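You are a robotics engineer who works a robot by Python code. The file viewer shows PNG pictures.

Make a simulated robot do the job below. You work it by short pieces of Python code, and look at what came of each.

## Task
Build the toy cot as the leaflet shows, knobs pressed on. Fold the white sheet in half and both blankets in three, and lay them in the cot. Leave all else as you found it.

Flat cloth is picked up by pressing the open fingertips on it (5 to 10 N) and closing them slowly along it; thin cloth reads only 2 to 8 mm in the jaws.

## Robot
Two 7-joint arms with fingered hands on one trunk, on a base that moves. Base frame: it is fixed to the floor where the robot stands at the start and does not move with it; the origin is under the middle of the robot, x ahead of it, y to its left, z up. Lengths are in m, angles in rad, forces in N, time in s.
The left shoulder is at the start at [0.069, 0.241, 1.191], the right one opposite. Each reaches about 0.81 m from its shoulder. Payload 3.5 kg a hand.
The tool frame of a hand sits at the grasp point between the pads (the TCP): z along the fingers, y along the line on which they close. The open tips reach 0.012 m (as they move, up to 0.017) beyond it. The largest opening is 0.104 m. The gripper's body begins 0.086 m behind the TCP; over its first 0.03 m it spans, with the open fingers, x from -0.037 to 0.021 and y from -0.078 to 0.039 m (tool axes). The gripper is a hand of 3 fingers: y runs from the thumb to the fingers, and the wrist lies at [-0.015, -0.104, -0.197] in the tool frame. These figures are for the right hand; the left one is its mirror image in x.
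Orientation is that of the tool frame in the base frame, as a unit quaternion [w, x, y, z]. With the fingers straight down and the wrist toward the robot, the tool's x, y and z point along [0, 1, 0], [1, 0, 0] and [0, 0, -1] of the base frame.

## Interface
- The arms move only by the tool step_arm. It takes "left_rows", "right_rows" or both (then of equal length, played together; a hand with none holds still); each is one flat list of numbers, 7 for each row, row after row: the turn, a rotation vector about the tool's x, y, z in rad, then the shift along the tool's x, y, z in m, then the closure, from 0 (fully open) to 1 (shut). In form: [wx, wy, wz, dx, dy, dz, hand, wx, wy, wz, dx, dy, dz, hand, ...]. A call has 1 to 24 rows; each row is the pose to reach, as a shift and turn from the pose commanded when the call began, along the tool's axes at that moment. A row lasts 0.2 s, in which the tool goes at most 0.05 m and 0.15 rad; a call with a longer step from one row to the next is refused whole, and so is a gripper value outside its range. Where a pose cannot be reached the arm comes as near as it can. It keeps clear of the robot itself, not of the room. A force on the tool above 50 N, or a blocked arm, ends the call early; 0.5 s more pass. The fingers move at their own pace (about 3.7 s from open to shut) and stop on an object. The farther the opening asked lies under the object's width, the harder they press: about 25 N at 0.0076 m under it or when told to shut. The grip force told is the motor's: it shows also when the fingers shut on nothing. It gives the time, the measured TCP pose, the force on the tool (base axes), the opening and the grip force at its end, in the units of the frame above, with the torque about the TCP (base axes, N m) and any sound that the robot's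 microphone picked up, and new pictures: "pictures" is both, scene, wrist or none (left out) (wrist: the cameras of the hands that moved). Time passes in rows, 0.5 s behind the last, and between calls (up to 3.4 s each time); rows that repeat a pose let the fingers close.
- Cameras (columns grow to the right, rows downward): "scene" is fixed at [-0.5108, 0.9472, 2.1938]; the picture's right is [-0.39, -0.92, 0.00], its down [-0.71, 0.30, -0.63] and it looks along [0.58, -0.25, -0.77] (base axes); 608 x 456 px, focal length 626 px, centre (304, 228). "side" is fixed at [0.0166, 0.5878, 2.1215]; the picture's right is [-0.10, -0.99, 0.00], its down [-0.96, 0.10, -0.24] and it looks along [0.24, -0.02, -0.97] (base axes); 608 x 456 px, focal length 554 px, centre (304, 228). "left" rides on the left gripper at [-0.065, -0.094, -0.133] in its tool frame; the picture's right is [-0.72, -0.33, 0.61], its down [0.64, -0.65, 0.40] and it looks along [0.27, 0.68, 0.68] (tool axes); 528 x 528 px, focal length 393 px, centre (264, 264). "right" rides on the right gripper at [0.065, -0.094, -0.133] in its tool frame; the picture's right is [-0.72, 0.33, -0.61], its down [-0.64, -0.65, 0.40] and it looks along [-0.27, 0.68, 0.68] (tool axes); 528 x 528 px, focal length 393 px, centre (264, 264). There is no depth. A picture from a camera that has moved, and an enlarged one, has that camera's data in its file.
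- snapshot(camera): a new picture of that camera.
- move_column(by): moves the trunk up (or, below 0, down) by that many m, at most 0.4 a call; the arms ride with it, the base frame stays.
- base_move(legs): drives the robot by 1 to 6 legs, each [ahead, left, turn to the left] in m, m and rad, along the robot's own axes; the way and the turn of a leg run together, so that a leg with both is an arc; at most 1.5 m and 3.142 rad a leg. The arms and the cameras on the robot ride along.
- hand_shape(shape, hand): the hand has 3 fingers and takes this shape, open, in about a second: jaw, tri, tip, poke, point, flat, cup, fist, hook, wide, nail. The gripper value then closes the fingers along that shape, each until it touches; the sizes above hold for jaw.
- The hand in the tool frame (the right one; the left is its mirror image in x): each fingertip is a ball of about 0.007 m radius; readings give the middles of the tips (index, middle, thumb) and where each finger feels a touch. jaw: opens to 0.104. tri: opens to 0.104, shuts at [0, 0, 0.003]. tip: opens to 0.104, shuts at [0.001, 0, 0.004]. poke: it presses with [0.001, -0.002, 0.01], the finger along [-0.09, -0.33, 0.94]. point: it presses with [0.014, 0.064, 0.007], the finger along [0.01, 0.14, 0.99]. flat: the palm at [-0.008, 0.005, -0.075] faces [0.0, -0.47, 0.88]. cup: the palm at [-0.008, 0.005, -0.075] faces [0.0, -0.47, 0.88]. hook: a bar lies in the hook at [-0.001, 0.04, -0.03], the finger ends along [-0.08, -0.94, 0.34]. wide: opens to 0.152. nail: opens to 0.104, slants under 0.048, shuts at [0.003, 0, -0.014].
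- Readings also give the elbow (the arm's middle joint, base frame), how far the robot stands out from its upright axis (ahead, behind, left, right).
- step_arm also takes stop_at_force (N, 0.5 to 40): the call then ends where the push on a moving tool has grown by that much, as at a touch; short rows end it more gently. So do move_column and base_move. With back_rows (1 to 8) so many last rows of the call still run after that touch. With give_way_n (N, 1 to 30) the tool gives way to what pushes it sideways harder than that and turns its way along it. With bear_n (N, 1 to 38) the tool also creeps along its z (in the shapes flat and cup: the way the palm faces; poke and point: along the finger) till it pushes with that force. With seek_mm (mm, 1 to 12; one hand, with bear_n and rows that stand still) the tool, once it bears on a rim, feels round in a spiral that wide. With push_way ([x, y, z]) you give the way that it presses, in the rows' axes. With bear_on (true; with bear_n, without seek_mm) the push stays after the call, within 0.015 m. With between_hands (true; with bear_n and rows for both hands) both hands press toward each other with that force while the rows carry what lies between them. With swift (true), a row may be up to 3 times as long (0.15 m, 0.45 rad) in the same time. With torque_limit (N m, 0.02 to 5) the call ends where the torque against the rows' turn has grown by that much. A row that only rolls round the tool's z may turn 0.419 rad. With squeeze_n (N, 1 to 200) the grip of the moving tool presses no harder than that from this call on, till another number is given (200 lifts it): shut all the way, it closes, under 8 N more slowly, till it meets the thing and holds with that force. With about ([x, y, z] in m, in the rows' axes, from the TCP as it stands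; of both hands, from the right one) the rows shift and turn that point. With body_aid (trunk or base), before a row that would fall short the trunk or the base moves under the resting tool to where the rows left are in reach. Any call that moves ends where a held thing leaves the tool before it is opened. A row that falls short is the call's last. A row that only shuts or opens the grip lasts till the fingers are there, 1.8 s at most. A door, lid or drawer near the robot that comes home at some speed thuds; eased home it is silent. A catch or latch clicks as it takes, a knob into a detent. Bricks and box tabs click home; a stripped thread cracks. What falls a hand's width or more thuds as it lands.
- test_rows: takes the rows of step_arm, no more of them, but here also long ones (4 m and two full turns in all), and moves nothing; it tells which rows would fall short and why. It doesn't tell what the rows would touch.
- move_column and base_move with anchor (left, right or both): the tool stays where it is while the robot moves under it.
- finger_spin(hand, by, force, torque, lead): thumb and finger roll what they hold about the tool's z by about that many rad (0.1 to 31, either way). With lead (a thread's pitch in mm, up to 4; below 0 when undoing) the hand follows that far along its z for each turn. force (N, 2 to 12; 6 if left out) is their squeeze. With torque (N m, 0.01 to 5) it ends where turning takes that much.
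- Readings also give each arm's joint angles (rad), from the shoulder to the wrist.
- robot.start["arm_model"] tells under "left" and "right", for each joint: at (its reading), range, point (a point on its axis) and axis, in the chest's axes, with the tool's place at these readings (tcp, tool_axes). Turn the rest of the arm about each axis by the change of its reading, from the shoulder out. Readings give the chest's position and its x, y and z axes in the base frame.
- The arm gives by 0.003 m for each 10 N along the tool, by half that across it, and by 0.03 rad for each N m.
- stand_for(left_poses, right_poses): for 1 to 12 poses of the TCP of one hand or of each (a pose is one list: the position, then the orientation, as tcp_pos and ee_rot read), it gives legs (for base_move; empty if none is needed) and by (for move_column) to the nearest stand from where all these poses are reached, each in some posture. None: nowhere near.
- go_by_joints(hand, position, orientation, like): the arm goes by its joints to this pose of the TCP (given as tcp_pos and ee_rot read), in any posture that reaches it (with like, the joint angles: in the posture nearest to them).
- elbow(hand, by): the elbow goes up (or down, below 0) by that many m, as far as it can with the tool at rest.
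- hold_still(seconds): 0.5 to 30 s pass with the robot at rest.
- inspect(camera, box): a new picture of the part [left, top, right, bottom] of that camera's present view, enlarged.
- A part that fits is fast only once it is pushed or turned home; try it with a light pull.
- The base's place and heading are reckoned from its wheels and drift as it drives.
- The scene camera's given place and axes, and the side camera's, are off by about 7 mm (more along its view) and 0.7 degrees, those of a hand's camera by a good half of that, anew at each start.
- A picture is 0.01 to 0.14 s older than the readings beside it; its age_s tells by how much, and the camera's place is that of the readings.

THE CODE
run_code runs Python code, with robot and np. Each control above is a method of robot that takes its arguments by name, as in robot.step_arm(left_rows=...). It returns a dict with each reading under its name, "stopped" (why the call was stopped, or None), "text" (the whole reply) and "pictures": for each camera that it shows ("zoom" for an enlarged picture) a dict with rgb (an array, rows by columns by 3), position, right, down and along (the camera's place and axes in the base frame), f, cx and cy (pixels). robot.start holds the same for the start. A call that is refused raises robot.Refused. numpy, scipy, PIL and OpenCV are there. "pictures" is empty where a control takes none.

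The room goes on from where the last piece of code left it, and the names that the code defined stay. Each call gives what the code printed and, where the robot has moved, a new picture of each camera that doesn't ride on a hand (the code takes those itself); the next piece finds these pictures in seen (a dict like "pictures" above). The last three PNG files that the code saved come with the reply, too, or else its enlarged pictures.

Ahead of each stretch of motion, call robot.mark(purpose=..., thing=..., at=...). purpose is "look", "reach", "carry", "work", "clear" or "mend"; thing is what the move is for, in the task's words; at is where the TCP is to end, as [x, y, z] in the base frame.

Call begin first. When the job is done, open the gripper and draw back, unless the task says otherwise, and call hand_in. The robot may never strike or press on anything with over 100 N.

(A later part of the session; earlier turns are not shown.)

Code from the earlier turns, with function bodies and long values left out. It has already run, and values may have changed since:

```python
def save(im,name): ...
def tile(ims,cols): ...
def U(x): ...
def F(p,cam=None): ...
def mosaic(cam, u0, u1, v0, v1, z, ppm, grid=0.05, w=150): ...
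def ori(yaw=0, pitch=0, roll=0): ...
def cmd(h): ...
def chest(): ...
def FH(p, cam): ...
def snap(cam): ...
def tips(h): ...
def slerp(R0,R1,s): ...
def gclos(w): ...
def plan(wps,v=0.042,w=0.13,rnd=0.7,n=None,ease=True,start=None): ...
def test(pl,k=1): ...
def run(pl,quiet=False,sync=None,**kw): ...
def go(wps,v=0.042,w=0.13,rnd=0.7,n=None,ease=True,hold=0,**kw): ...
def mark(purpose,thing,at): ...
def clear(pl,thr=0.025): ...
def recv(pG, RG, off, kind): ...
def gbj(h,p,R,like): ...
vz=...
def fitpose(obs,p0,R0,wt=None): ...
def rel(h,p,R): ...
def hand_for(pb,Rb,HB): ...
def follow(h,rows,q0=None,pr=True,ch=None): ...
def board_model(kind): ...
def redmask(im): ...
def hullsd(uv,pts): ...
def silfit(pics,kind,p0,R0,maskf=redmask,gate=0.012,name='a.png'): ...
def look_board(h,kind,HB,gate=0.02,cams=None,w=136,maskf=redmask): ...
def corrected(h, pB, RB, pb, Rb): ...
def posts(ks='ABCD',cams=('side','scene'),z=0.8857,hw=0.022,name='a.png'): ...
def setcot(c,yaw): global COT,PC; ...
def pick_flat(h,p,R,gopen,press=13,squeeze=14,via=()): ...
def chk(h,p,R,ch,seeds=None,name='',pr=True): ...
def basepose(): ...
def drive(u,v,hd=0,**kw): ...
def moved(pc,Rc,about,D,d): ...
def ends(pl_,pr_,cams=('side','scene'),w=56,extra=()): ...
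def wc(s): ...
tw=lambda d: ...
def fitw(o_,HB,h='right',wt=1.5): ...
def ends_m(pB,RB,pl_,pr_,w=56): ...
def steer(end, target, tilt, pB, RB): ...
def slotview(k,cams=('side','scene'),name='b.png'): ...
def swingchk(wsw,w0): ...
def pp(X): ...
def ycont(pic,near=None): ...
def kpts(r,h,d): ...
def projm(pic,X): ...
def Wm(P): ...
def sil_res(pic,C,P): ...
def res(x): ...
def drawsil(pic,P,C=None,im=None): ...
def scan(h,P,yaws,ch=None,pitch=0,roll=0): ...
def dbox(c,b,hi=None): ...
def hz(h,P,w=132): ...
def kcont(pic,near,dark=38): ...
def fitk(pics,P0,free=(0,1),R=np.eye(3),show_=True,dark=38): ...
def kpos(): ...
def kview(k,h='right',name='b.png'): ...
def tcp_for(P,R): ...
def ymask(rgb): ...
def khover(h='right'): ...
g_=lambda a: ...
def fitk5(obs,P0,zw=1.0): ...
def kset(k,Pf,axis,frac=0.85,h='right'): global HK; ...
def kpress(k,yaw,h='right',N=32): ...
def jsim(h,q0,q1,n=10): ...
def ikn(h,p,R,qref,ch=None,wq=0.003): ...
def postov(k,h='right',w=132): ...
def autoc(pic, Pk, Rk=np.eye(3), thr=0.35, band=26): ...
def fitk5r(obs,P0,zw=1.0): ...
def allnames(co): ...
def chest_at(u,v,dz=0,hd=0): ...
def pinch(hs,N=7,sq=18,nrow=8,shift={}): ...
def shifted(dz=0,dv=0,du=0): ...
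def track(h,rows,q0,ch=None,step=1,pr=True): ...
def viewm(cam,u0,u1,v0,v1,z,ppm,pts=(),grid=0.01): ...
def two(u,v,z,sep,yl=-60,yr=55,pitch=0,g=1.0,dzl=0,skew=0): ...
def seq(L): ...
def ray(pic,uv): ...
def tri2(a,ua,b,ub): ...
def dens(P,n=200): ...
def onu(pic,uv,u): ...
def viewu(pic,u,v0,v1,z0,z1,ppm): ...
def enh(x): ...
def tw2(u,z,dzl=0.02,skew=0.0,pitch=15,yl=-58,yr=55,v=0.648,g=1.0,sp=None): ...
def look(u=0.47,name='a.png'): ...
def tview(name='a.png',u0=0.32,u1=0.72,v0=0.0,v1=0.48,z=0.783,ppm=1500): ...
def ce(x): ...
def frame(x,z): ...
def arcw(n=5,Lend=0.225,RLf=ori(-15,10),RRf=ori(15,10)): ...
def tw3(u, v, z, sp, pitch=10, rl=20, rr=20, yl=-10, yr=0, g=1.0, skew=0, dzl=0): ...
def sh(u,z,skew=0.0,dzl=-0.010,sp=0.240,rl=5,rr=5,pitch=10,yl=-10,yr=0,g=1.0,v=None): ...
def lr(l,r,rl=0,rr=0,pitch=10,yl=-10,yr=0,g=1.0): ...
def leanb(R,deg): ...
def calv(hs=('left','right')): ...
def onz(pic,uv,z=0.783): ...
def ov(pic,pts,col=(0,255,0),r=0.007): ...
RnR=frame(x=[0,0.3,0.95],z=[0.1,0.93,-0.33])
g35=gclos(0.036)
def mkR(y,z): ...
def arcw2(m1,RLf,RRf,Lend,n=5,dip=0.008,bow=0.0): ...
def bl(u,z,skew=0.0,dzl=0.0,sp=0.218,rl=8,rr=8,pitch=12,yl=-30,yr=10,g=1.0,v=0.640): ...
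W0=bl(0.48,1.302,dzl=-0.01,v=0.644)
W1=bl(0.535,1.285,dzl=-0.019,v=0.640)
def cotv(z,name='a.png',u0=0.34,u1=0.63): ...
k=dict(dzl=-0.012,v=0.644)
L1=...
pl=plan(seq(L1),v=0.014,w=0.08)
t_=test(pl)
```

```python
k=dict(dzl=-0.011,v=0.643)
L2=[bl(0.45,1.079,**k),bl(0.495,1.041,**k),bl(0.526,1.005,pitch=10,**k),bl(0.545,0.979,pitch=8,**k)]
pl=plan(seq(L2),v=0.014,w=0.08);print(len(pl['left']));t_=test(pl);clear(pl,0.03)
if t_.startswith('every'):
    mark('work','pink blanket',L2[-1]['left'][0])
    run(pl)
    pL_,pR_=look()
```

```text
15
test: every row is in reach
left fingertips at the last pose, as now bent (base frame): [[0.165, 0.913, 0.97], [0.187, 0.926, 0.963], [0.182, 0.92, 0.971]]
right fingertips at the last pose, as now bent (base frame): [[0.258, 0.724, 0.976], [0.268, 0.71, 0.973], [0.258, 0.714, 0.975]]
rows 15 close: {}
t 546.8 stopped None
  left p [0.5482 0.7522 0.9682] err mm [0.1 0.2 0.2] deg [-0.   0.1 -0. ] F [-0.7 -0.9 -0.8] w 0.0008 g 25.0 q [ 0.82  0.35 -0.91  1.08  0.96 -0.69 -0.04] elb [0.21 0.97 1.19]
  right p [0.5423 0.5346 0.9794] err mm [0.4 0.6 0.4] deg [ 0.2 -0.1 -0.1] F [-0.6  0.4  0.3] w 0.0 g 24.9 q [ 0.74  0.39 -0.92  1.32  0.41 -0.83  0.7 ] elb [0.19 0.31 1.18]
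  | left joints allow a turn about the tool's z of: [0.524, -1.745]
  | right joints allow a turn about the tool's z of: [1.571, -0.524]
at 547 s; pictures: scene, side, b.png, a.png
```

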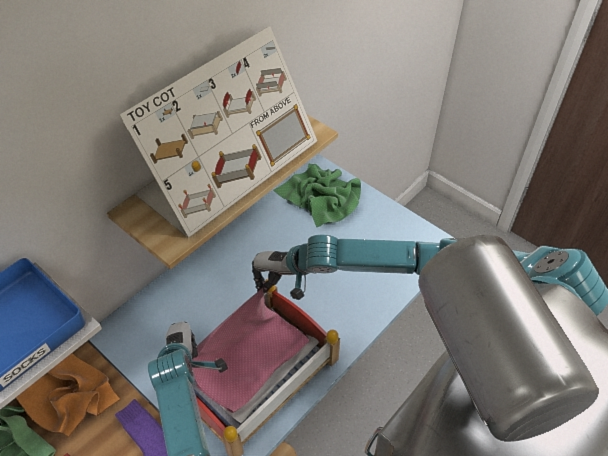

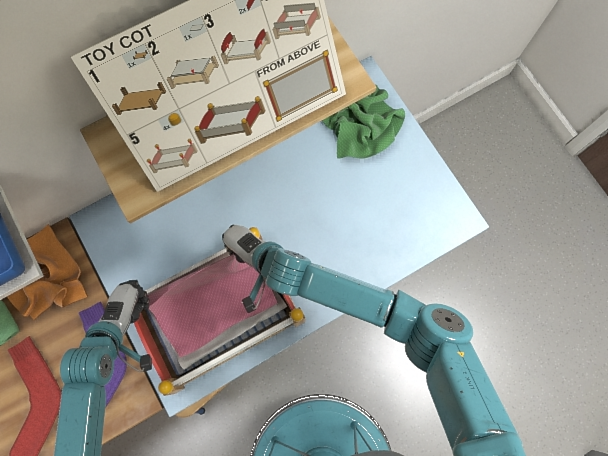

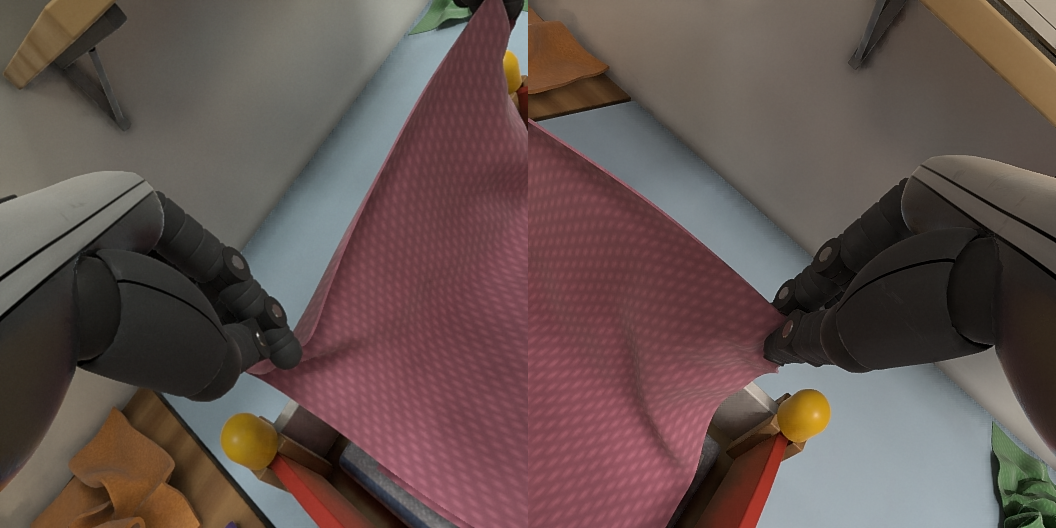

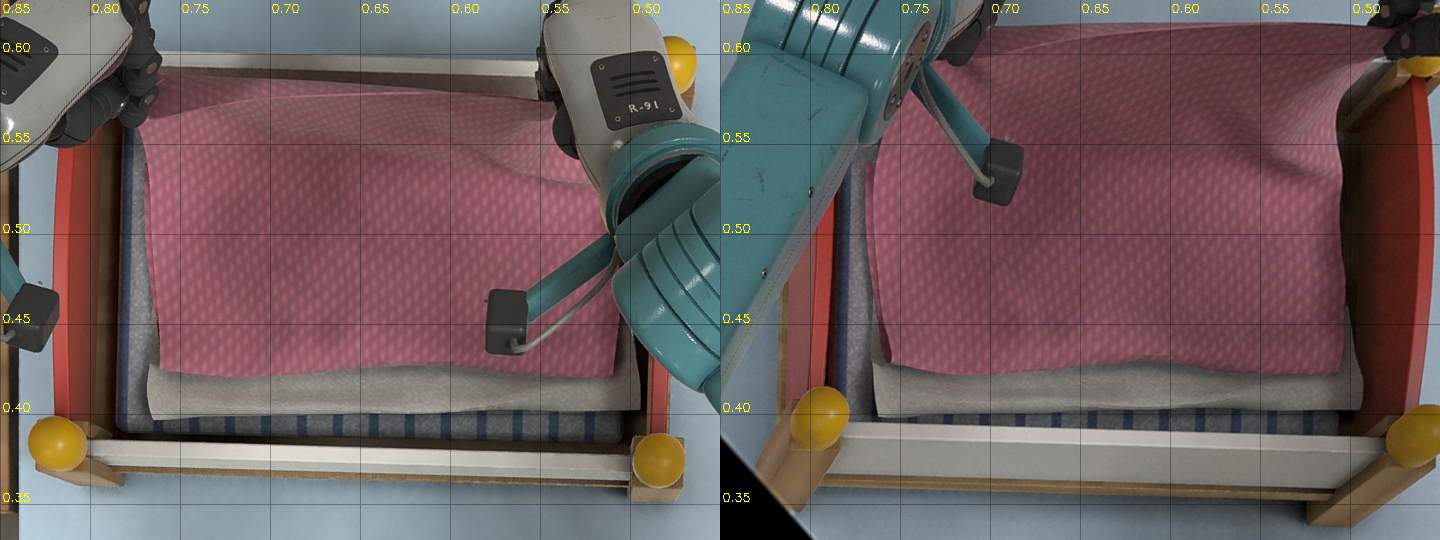

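```python
k=dict(v=0.641)
L3=[bl(0.525,0.957,dzl=-0.009,pitch=9,rl=7,rr=6,**k),bl(0.49,0.925,dzl=-0.006,pitch=11,rl=5,rr=4,**k),bl(0.463,0.897,dzl=-0.003,pitch=13,rl=3,rr=2,skew=-0.001,**k),bl(0.448,0.879,dzl=0,pitch=14,rl=2,rr=0,skew=-0.002,**k)]
pl=plan(seq(L3),v=0.013,w=0.08);print(len(pl['left']));t_=test(pl);clear(pl,0.025)
```

```text
13
test: every row is in reach
left fingertips at the last pose, as now bent (base frame): [[0.079, 0.871, 0.88], [0.102, 0.885, 0.876], [0.096, 0.879, 0.883]]
right fingertips at the last pose, as now bent (base frame): [[0.169, 0.681, 0.876], [0.179, 0.667, 0.875], [0.169, 0.671, 0.874]]
rows 13 close: {('left', 'redL'): (0.0246, 'thumb', 12), ('left', 'C'): (0.0241, 'thumb', 12), ('right', 'redR'): (0.0205, 'fing', 12), ('right', 'B'): (0.0221, 'thumb', 12)}
at 547 s; pictures: scene, side
```

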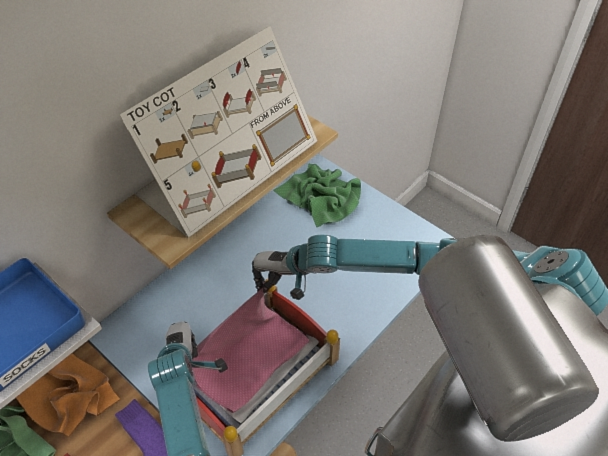

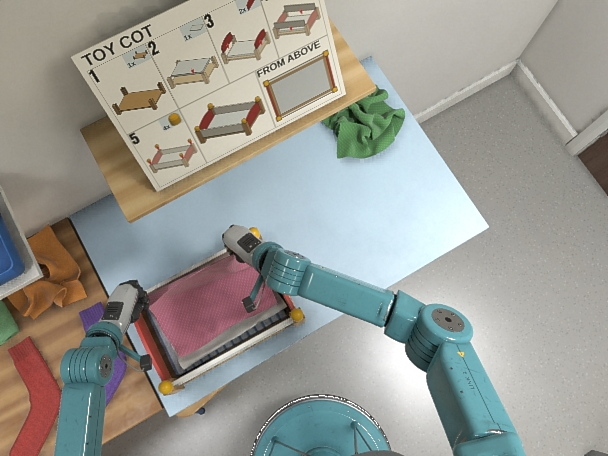

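```python
mark('work','pink blanket',L3[-1]['left'][0])
run(pl)
pL_,pR_=look()
```

```text
t 549.9 stopped None
  left p [0.4526 0.75   0.8791] err mm [-0.5 -0.   0.1] deg [-0.4  0.1 -0.2] F [-0.7 -0.5 -0.7] w 0.0008 g 25.2 q [ 0.42  0.42 -0.86  1.35  0.44 -0.46  0.24] elb [0.11 0.99 1.13]
  right p [0.443  0.5325 0.8793] err mm [0.1 0.5 0.3] deg [0.2 0.  0. ] F [0.3 0.7 0.4] w 0.0 g 24.8 q [ 0.36  0.4  -0.92  1.48 -0.21 -0.74  0.99] elb [0.1  0.31 1.12]
  | left joints allow a turn about the tool's z of: [0.175, -0.698]
  | right joints allow a turn about the tool's z of: [1.047, -2.269]
at 550 s; pictures: scene, side, b.png, a.png
```

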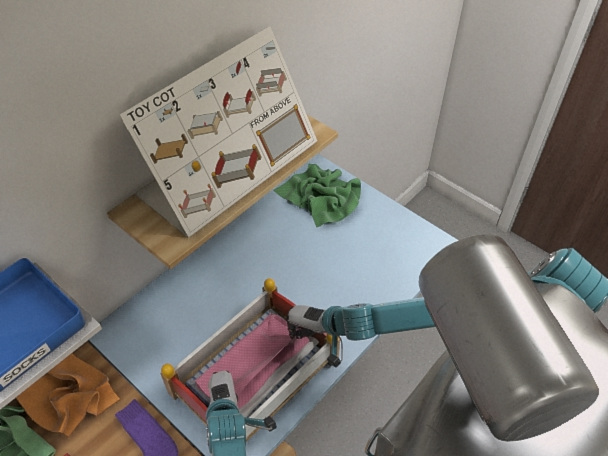

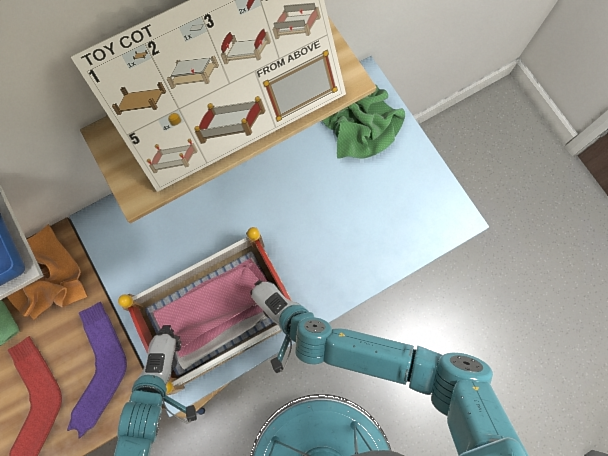

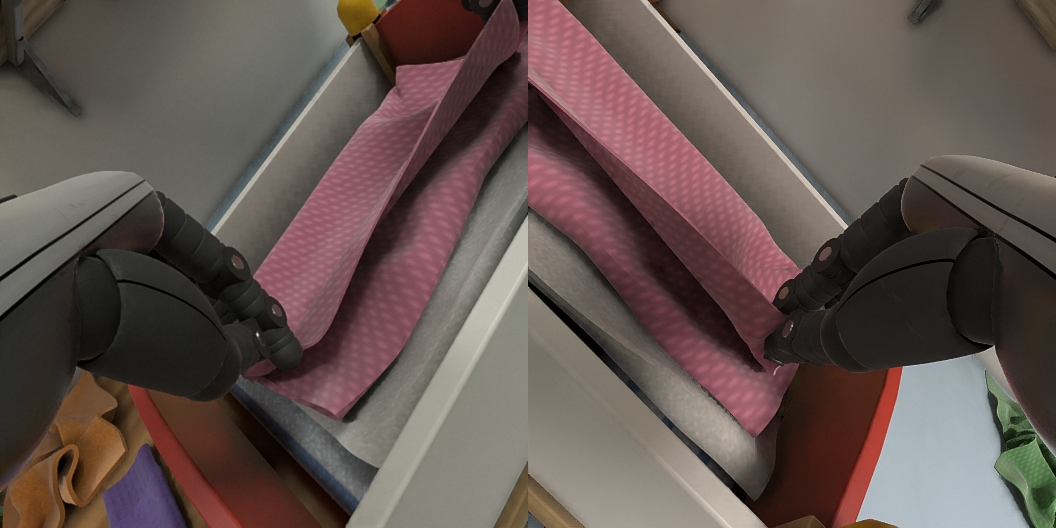

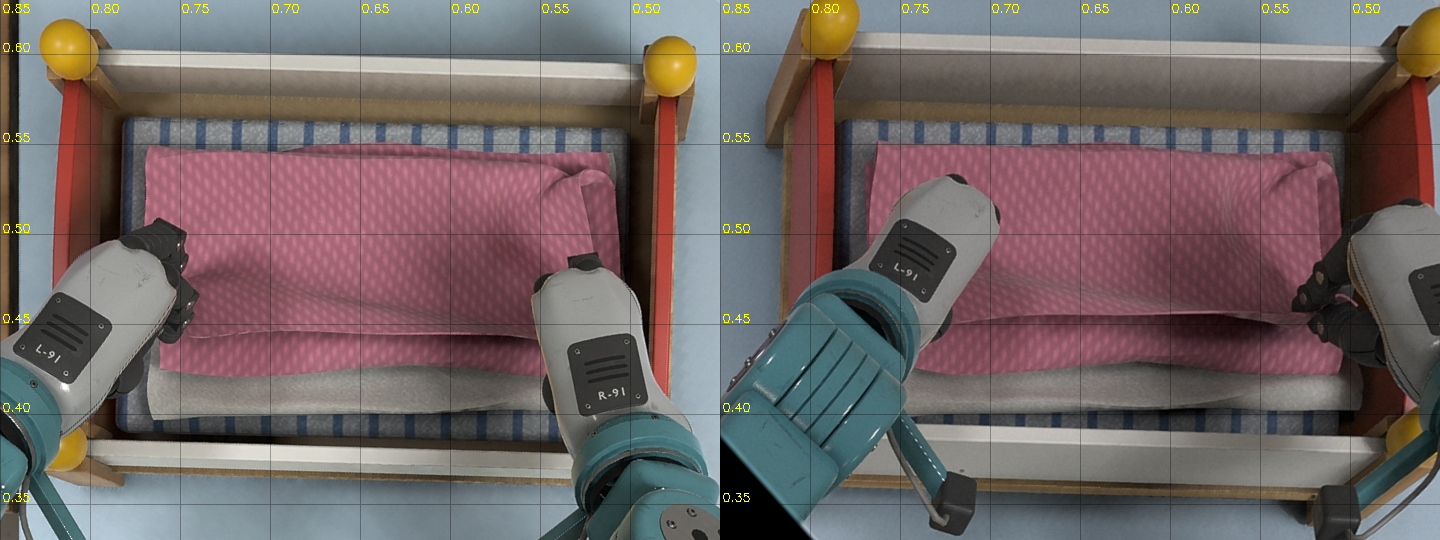

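```python
P=(0.525,0.53,0.86)
a2=vz('side',P,60);b2=vz('scene',P,60);d2=hz('left',P,130)
save(tile([g_(a2['rgb']),g_(b2['rgb']),g_(d2['rgb'])],2),'a.png')
```

```text
at 550 s; pictures: a.png
```

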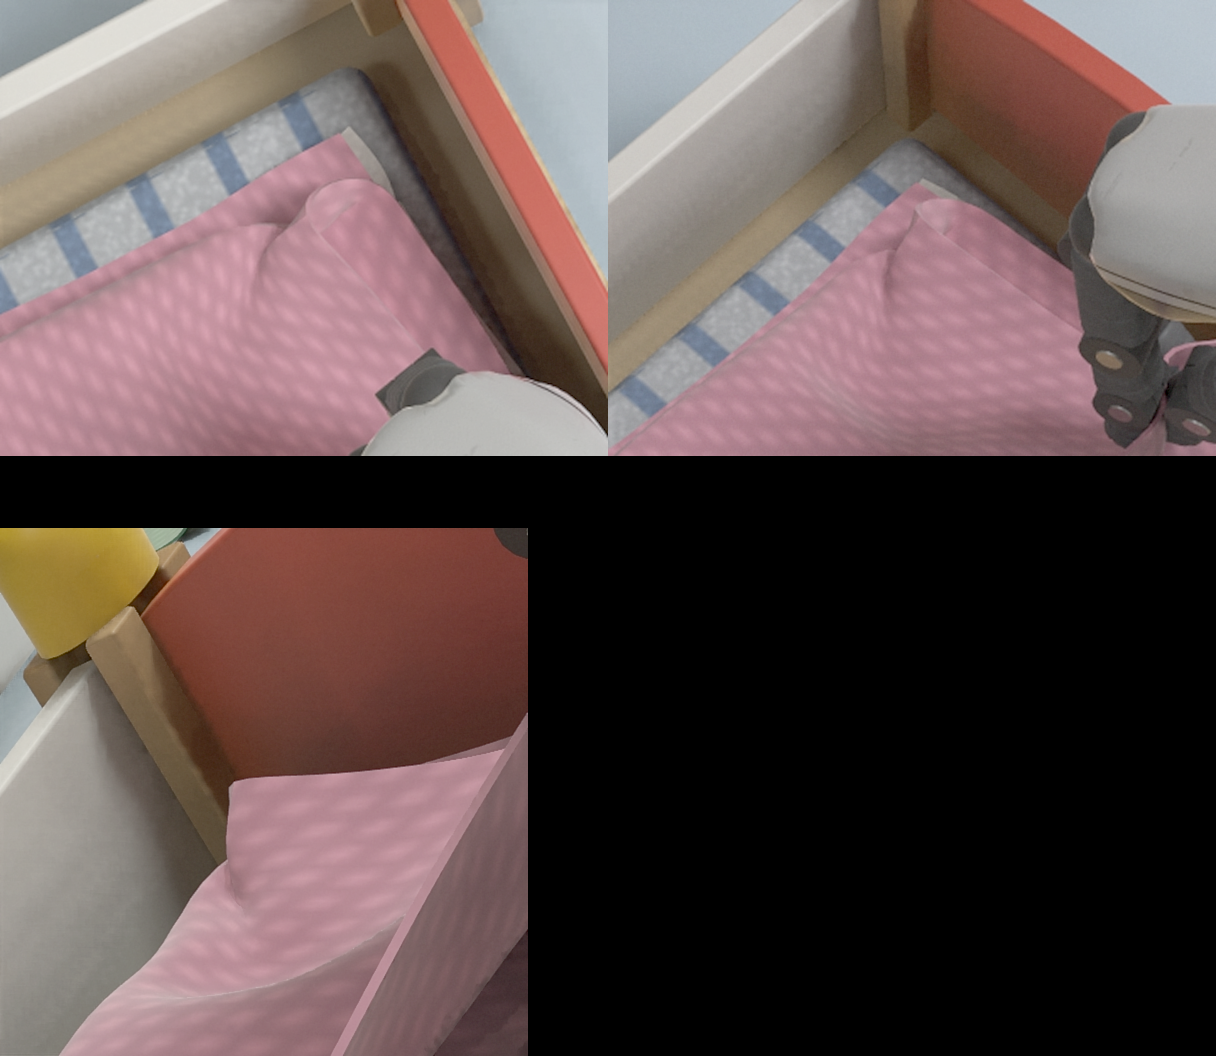

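```python
go_=gclos(0.028)
k=dict(v=0.640)
Lr=bl(0.446,0.874,dzl=0.001,pitch=14,rl=2,rr=0,skew=-0.002,**k)
pl=plan(seq([Lr]),n=2)
for h in pl: pl[h]=list(pl[h])+[(pl[h][-1][0],pl[h][-1][1],go_)]*5
clear(pl,0.02)
mark('clear','pink blanket',Lr['left'][0])
run(pl)
pL_,pR_=look()
```

```text
rows 7 close: {('left', 'redL'): (0.0185, 'thumb', 2), ('left', 'C'): (0.0146, 'thumb', 2), ('right', 'redR'): (0.0188, 'fing', 1), ('right', 'B'): (0.0127, 'thumb', 2), ('right', 'railN'): (0.0188, 'thumb', 6)}
t 552.2 stopped None
  left p [0.4503 0.7488 0.8748] err mm [-0.8 -0.2 -0.2] deg [-0.3  0.1 -0.1] F [-0.2 -0.   0.3] w 0.0266 g 0.1 q [ 0.41  0.42 -0.86  1.34  0.43 -0.45  0.24] elb [0.11 0.99 1.13]
  right p [0.4411 0.5314 0.8741] err mm [0.2 0.4 0.1] deg [0.2 0.1 0.2] F [-0.1  0.4  1. ] w 0.0282 g 0.1 q [ 0.35  0.39 -0.92  1.46 -0.22 -0.72  1.  ] elb [0.1  0.31 1.12]
  | left_mean force: [-0.29, -0.18, -0.03]
  | right_mean force: [-0.13, 0.18, 0.86]
  | left joints allow a turn about the tool's z of: [0.175, -0.698]
  | right joints allow a turn about the tool's z of: [1.047, -2.269]
at 552 s; pictures: scene, side, b.png, a.png
```

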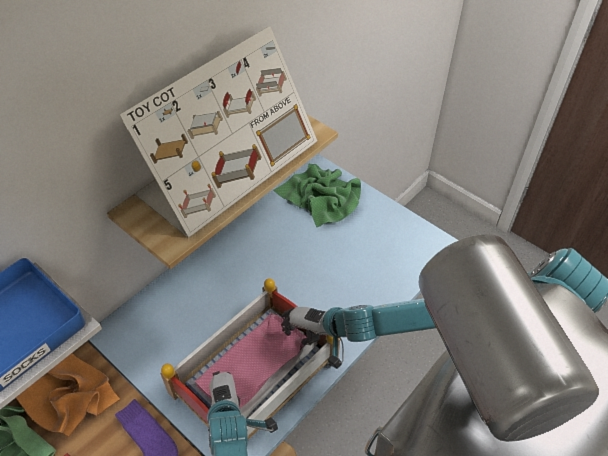

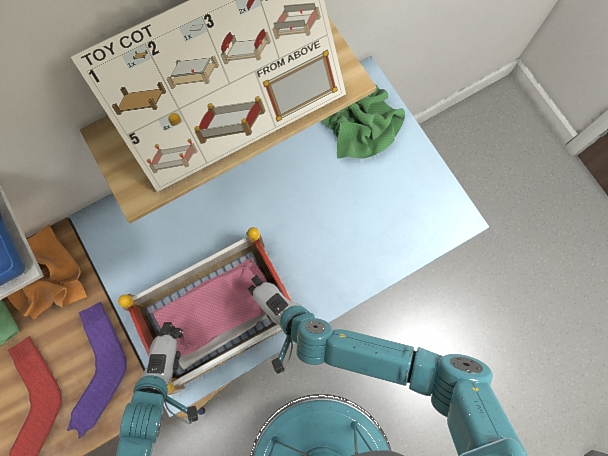

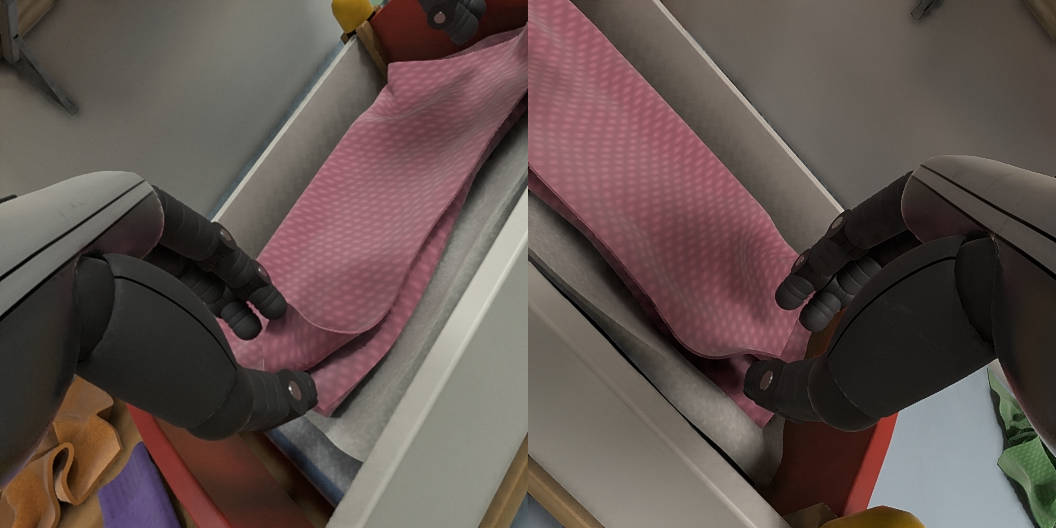

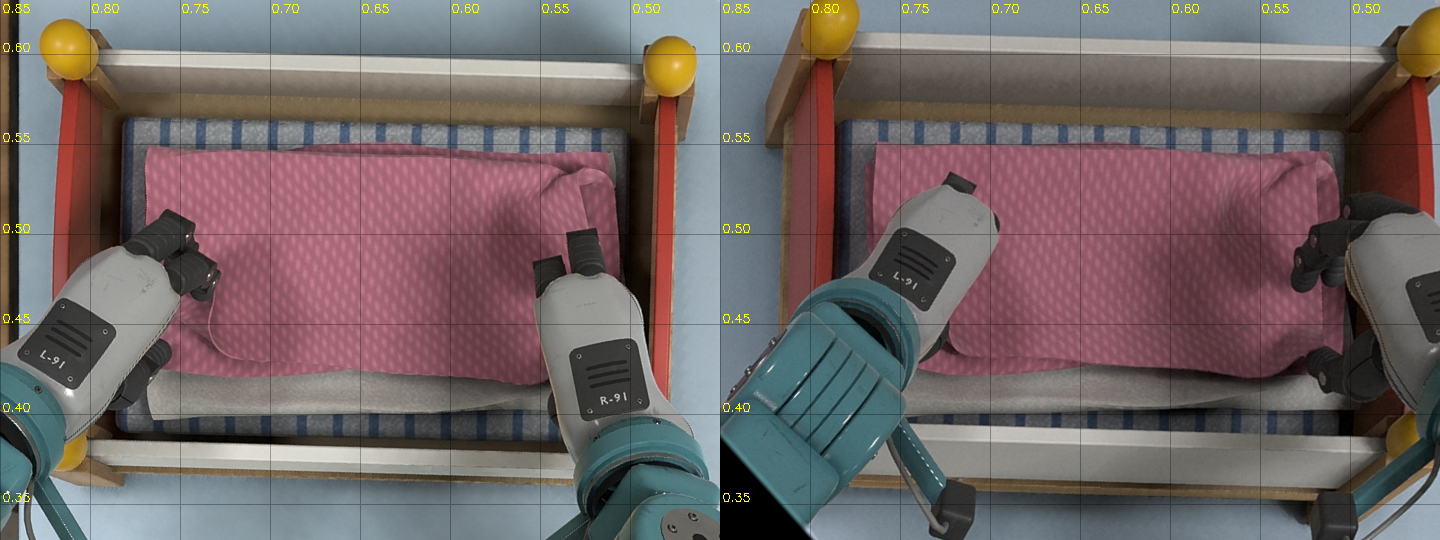

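```python
P=(0.465,0.742,0.868)
a2=vz('side',P,50);b2=vz('scene',P,50);d2=hz('left',P,150);c2=hz('right',P,110)
save(tile([g_(a2['rgb']),g_(b2['rgb']),g_(d2['rgb']),g_(c2['rgb'])],2),'a.png');print(tips('left'))
```

```text
[[0.4662 0.7334 0.8762]
 [0.4742 0.7475 0.8754]
 [0.4324 0.7586 0.8664]]
at 552 s; pictures: a.png
```

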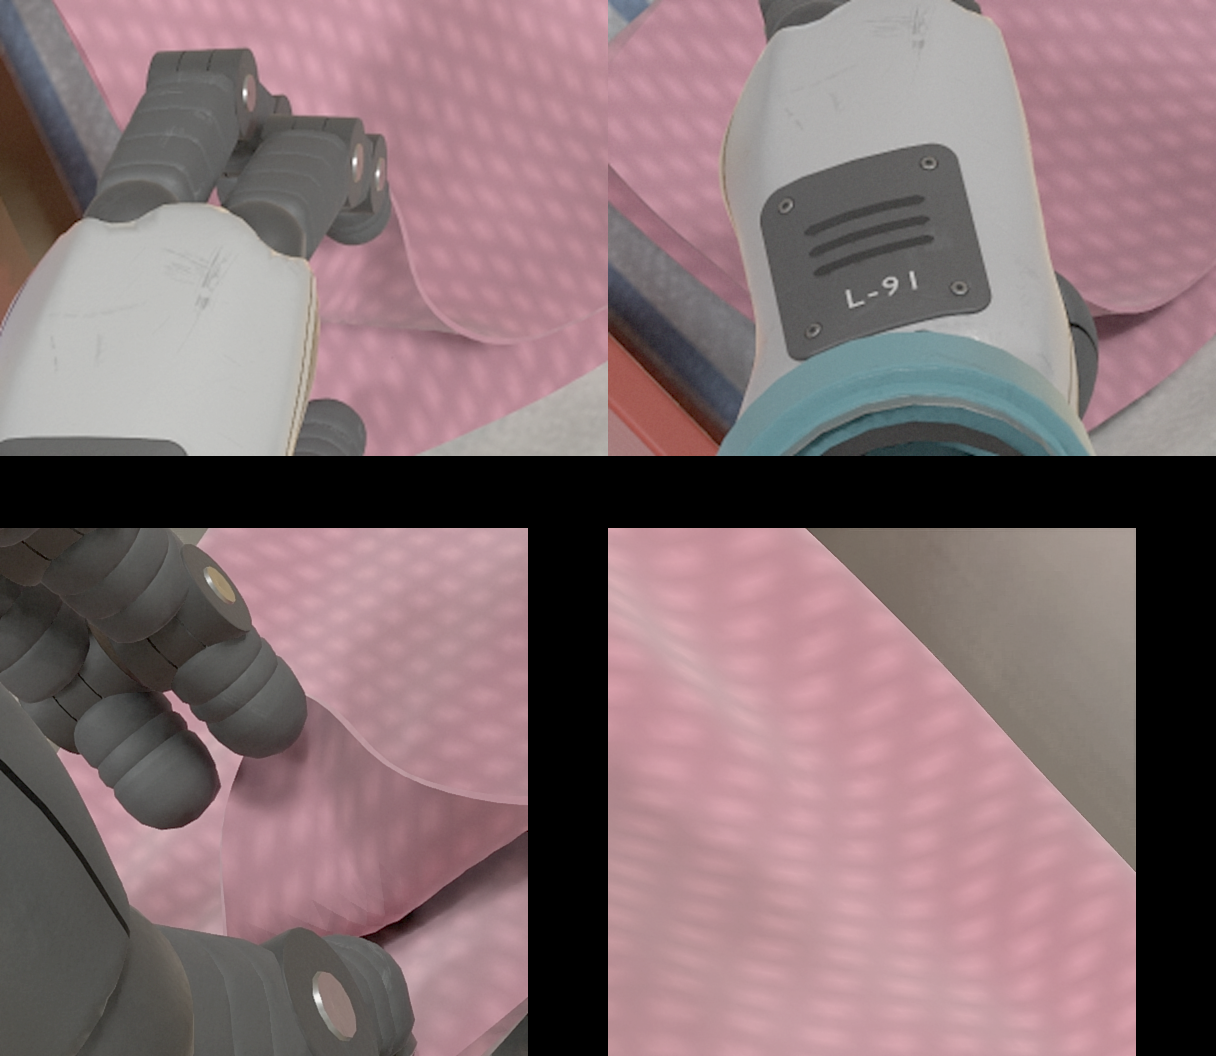

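```python
pL,RL=cmd('left')[:2];pR,RR=cmd('right')[:2]
mark('clear','pink blanket',pL+[0,0,0.035])
go({'left':[(pL+[0.004,-0.002,0.035],RL,go_)],'right':[(pR+[0.0,0.002,0.06],RR,go_)]},v=0.02)
P=(0.455,0.742,0.868)
a2=vz('side',P,60);b2=vz('scene',P,60);d2=hz('left',P,200);c2=hz('right',P,110)
save(tile([g_(a2['rgb']),g_(b2['rgb']),g_(d2['rgb']),g_(c2['rgb'])],2),'c.png')
pL_,pR_=look()
```

```text
t 553.5 stopped None
  left p [0.4544 0.747  0.9097] err mm [-0.7  0.  -0.3] deg [-0.3  0.1 -0.3] F [-0.1 -0.6 -0.8] w 0.0266 g 0.0 q [ 0.42  0.45 -0.84  1.47  0.43 -0.56  0.26] elb [0.11 1.   1.13]
  right p [0.4406 0.5337 0.9342] err mm [-0.3  0.7  0.2] deg [0.2 0.  0.1] F [-0.1 -0.2 -0.2] w 0.0282 g 0.0 q [ 0.38  0.46 -0.9   1.69 -0.1  -0.91  0.92] elb [0.1  0.29 1.13]
  | left joints allow a turn about the tool's z of: [0.349, -0.873]
  | right joints allow a turn about the tool's z of: [1.222, -0.873]
at 554 s; pictures: scene, side, c.png, b.png, a.png
```

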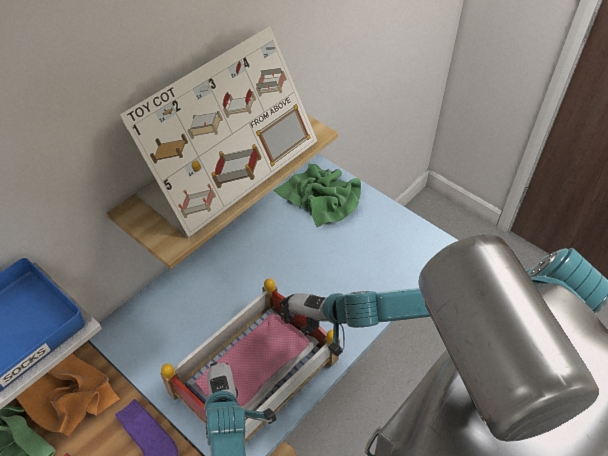

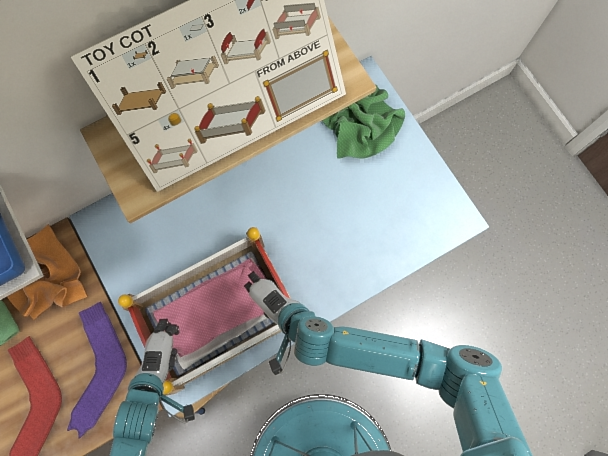

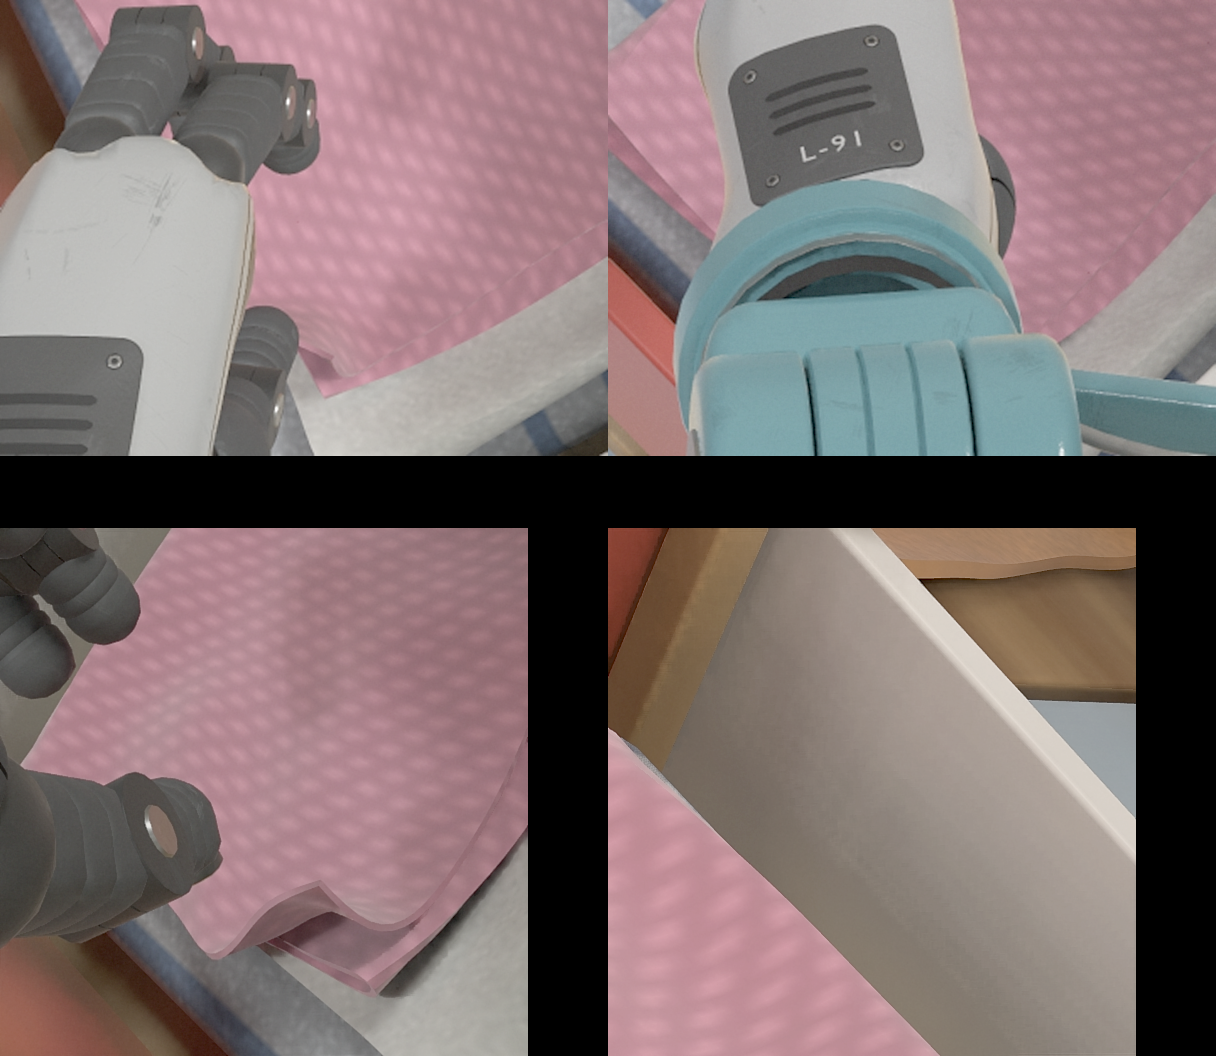

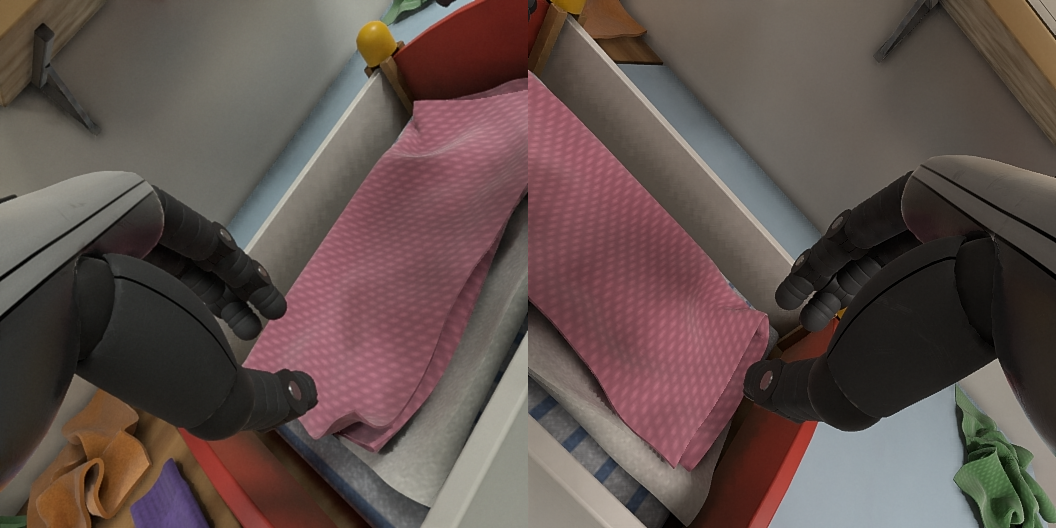

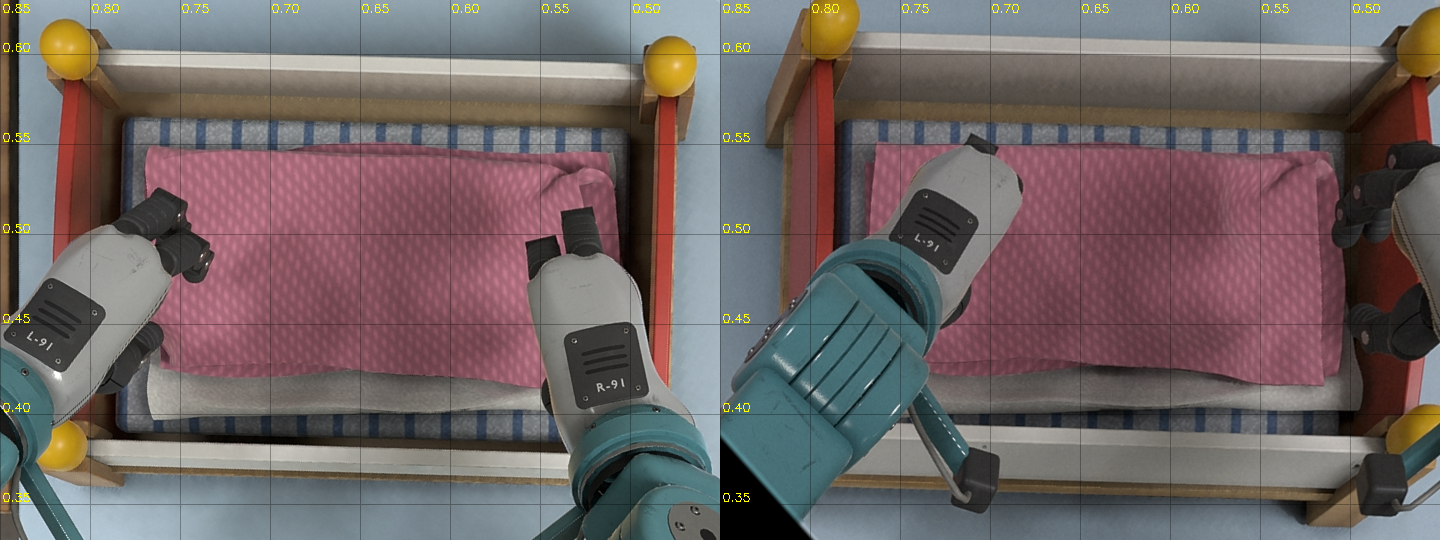

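```python
a=mosaic('side',0.60,0.80,-0.05,0.23,0.79,3600,grid=0.05,w=76)
b=mosaic('scene',0.60,0.89,-0.05,0.23,0.79,3600,grid=0.05,w=76)
save(g_(np.array(a)),'a.png');save(g_(np.array(b)),'b.png')
```

```text
at 554 s; pictures: a.png, b.png
```

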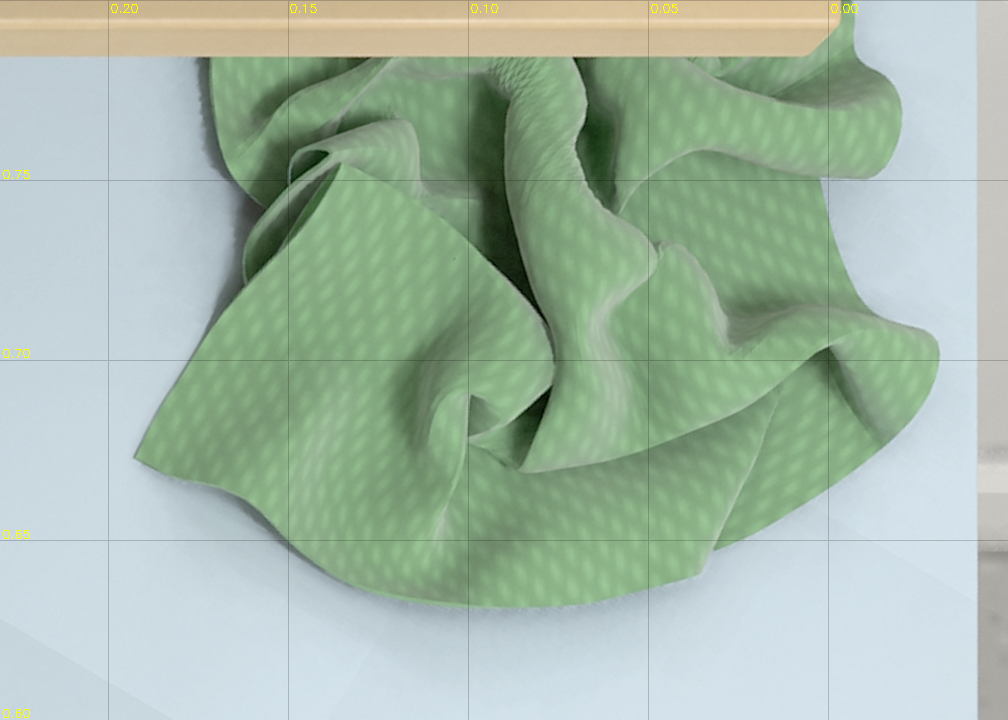

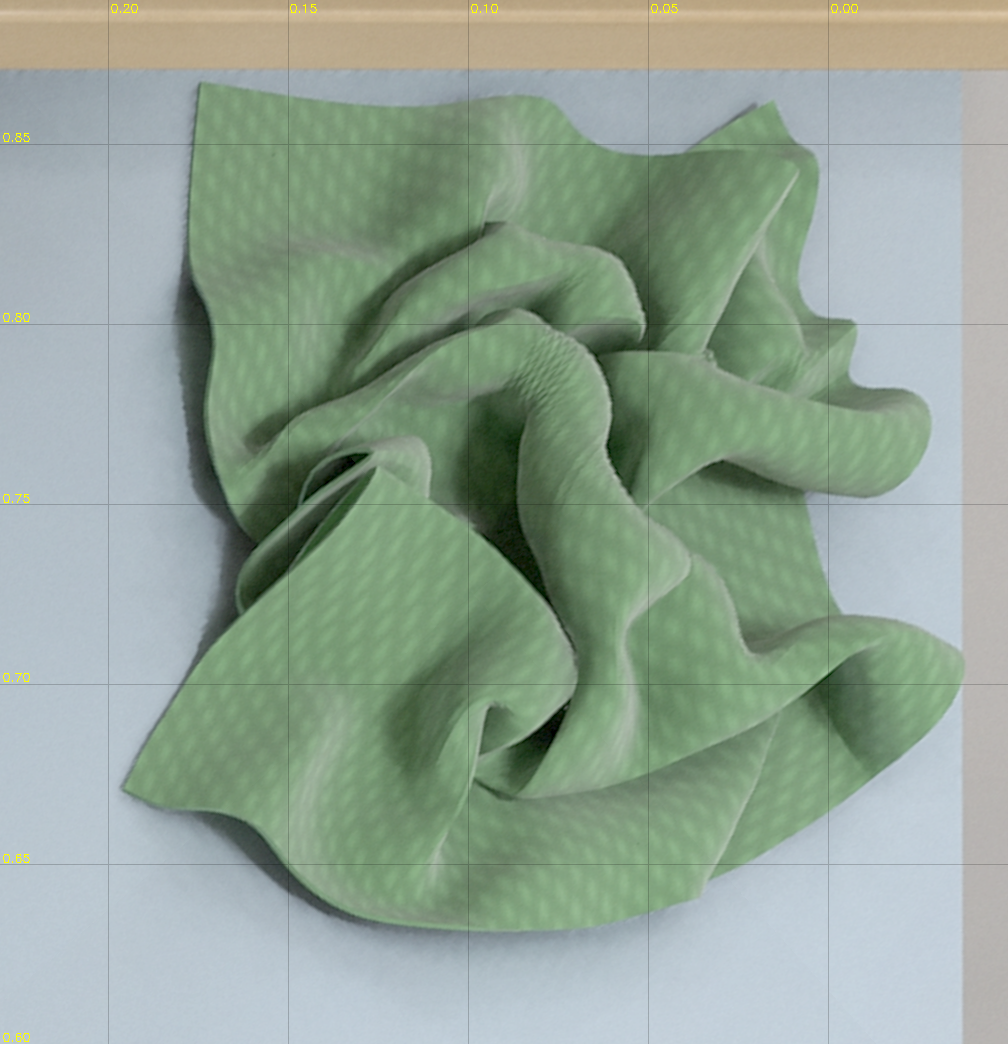

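```python
sc=F(snap('scene'))
for uv in [(428,183),(500,232),(560,275)]:
    o,d=ray(sc,uv);print(U(o+d*(0-o[2])/d[2]))
bp,hd=basepose();print(bp,hd,chest())
Rs=ori(-30,45);print(Rs)
c=np.array([0.0986,0.2833,1.1271])+[-0.02-0.028,0.18-0.287,0];C=np.array([[0.98,0,0.199],[0,1,0],[-0.199,0,0.98]])
track('left',[(np.array([0.54,0.25,0.95]),ori(-30,25),1),(np.array([0.56,0.25,0.88]),ori(-30,40),1),(np.array([0.62,0.19,0.82]),Rs,1),(np.array([0.675,0.157,0.808]),Rs,1)],[1.17,0.69,-1.0,1.78,1.0,-1.02,0.3],(c,C))
track('right',[(np.array([0.45,-0.01,0.9]),RnR,1)],[-0.07,1.03,-0.18,2.07,2.0,-0.31,0.16],(c,C))
```

```text
[ 0.8752 -0.8638  0.    ]
[ 0.4603 -0.8294  0.    ]
[ 0.1478 -0.7935  0.    ]
[-0.0422  0.6455] 0.1653150727136584 (array([-0.0324,  0.6458,  1.386 ]), array([[ 0.9995, -0.0038,  0.0284],
       [ 0.0038,  1.    ,  0.0001],
       [-0.0284,  0.0001,  0.9996]]))
[[ 0.5     0.6124  0.6124]
 [ 0.866  -0.3536 -0.3536]
 [ 0.      0.7071 -0.7071]]
0 [0.54 0.25 0.95] e 0.0002 [ 1.07  0.65 -0.88  2.13  0.54 -1.14  0.67] elb [0.28 0.58 0.97] m 0.38 4
1 [0.56 0.25 0.88] e 0.0002 [ 0.7   0.62 -0.8   2.01  0.11 -0.65  0.7 ] elb [0.21 0.58 0.91] m 0.5 4
2 [0.62 0.19 0.82] e 0.0001 [ 0.69  0.3  -0.78  1.55 -0.11 -0.35  0.66] elb [0.23 0.49 0.87] m 0.7 2
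3 [0.675 0.157 0.808] e 0.0001 [ 0.84  0.12 -0.78  1.18 -0.13 -0.2   0.65] elb [0.27 0.43 0.89] m 0.52 2
0 [ 0.45 -0.01  0.9 ] e 0.0005 [ 0.17  1.17 -0.39  2.12  1.83 -0.19  0.5 ] elb [ 0.09 -0.34  1.  ] m 0.4 4
at 554 s; pictures: none, as the robot has not moved
```

```python
pL,RL=cmd('left')[:2];pR,RR=cmd('right')[:2]
wp={'left':[(np.array([0.465,0.745,0.98]),RL,go_),(np.array([0.52,0.73,1.10]),ori(-30,30),gclos(0.035))],
    'right':[(np.array([0.44,0.525,1.0]),RR,go_),(np.array([0.43,0.46,1.12]),slerp(RR,RnR,0.75),g35)]}
pl=plan(wp,v=0.035,w=0.13);print(len(pl['left']));t_=test(pl);clear(pl,0.03)
if t_.startswith('every'):
    mark('reach','green blanket',(0.66,0.165,0.81))
    run(pl)
    cotv(0.855,'c.png')
    drive(-0.02,0.17)
    calv()
    pL_=FH(snap('left'),'left');pR_=FH(snap('right'),'right')
    save(np.hstack([pL_['rgb'],pR_['rgb']]),'b.png')
```

```text
11
test: every row is in reach
left fingertips at the last pose, as now bent (base frame): [[0.178, 0.877, 1.107], [0.179, 0.894, 1.107], [0.141, 0.887, 1.086]]
right fingertips at the last pose, as now bent (base frame): [[0.205, 0.616, 1.125], [0.21, 0.607, 1.111], [0.167, 0.597, 1.116]]
rows 11 close: {}
t 556.2 stopped None
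  left p [0.5198 0.7308 1.1003] err mm [-0.2  0.8  0.3] deg [-0.2  0.  -0. ] F [-1.5  0.3 -0.6] w 0.0322 g 0.1 q [ 0.58  0.48 -0.7   1.76  0.42 -0.72  0.32] elb [0.15 1.01 1.16]
  right p [0.4302 0.4608 1.1207] err mm [0.2 0.8 0.7] deg [ 0.  -0.1  0.1] F [-1.3  0.2  0.1] w 0.0348 g 0.0 q [ 0.35  1.02 -0.6   1.94  1.22 -0.42  0.83] elb [0.07 0.16 1.23]
  | left joints allow a turn about the tool's z of: [0.524, -1.047]
  | right joints allow a turn about the tool's z of: [2.618, 0.0]
t 559.1 stopped None
  left p [0.5392 0.2449 1.1   ] err mm [0. 0. 0.] deg [0. 0. 0.] F [-1.2  0.3 -0.9] w 0.0322 g 0.2 q [ 0.58  0.48 -0.7   1.76  0.42 -0.72  0.32] elb [0.17 0.53 1.16]
  right p [ 0.4471 -0.0235  1.1207] err mm [0. 0. 0.] deg [0. 0. 0.] F [-1.4 -0.2  0.3] w 0.0348 g 0.1 q [ 0.35  1.02 -0.6   1.94  1.22 -0.42  0.83] elb [ 0.08 -0.33  1.23]
(array([-0.0279,  0.1648]), np.float64(-0.1784596043648319))
at 559 s; pictures: scene, side, c.png, a.png, b.png
```

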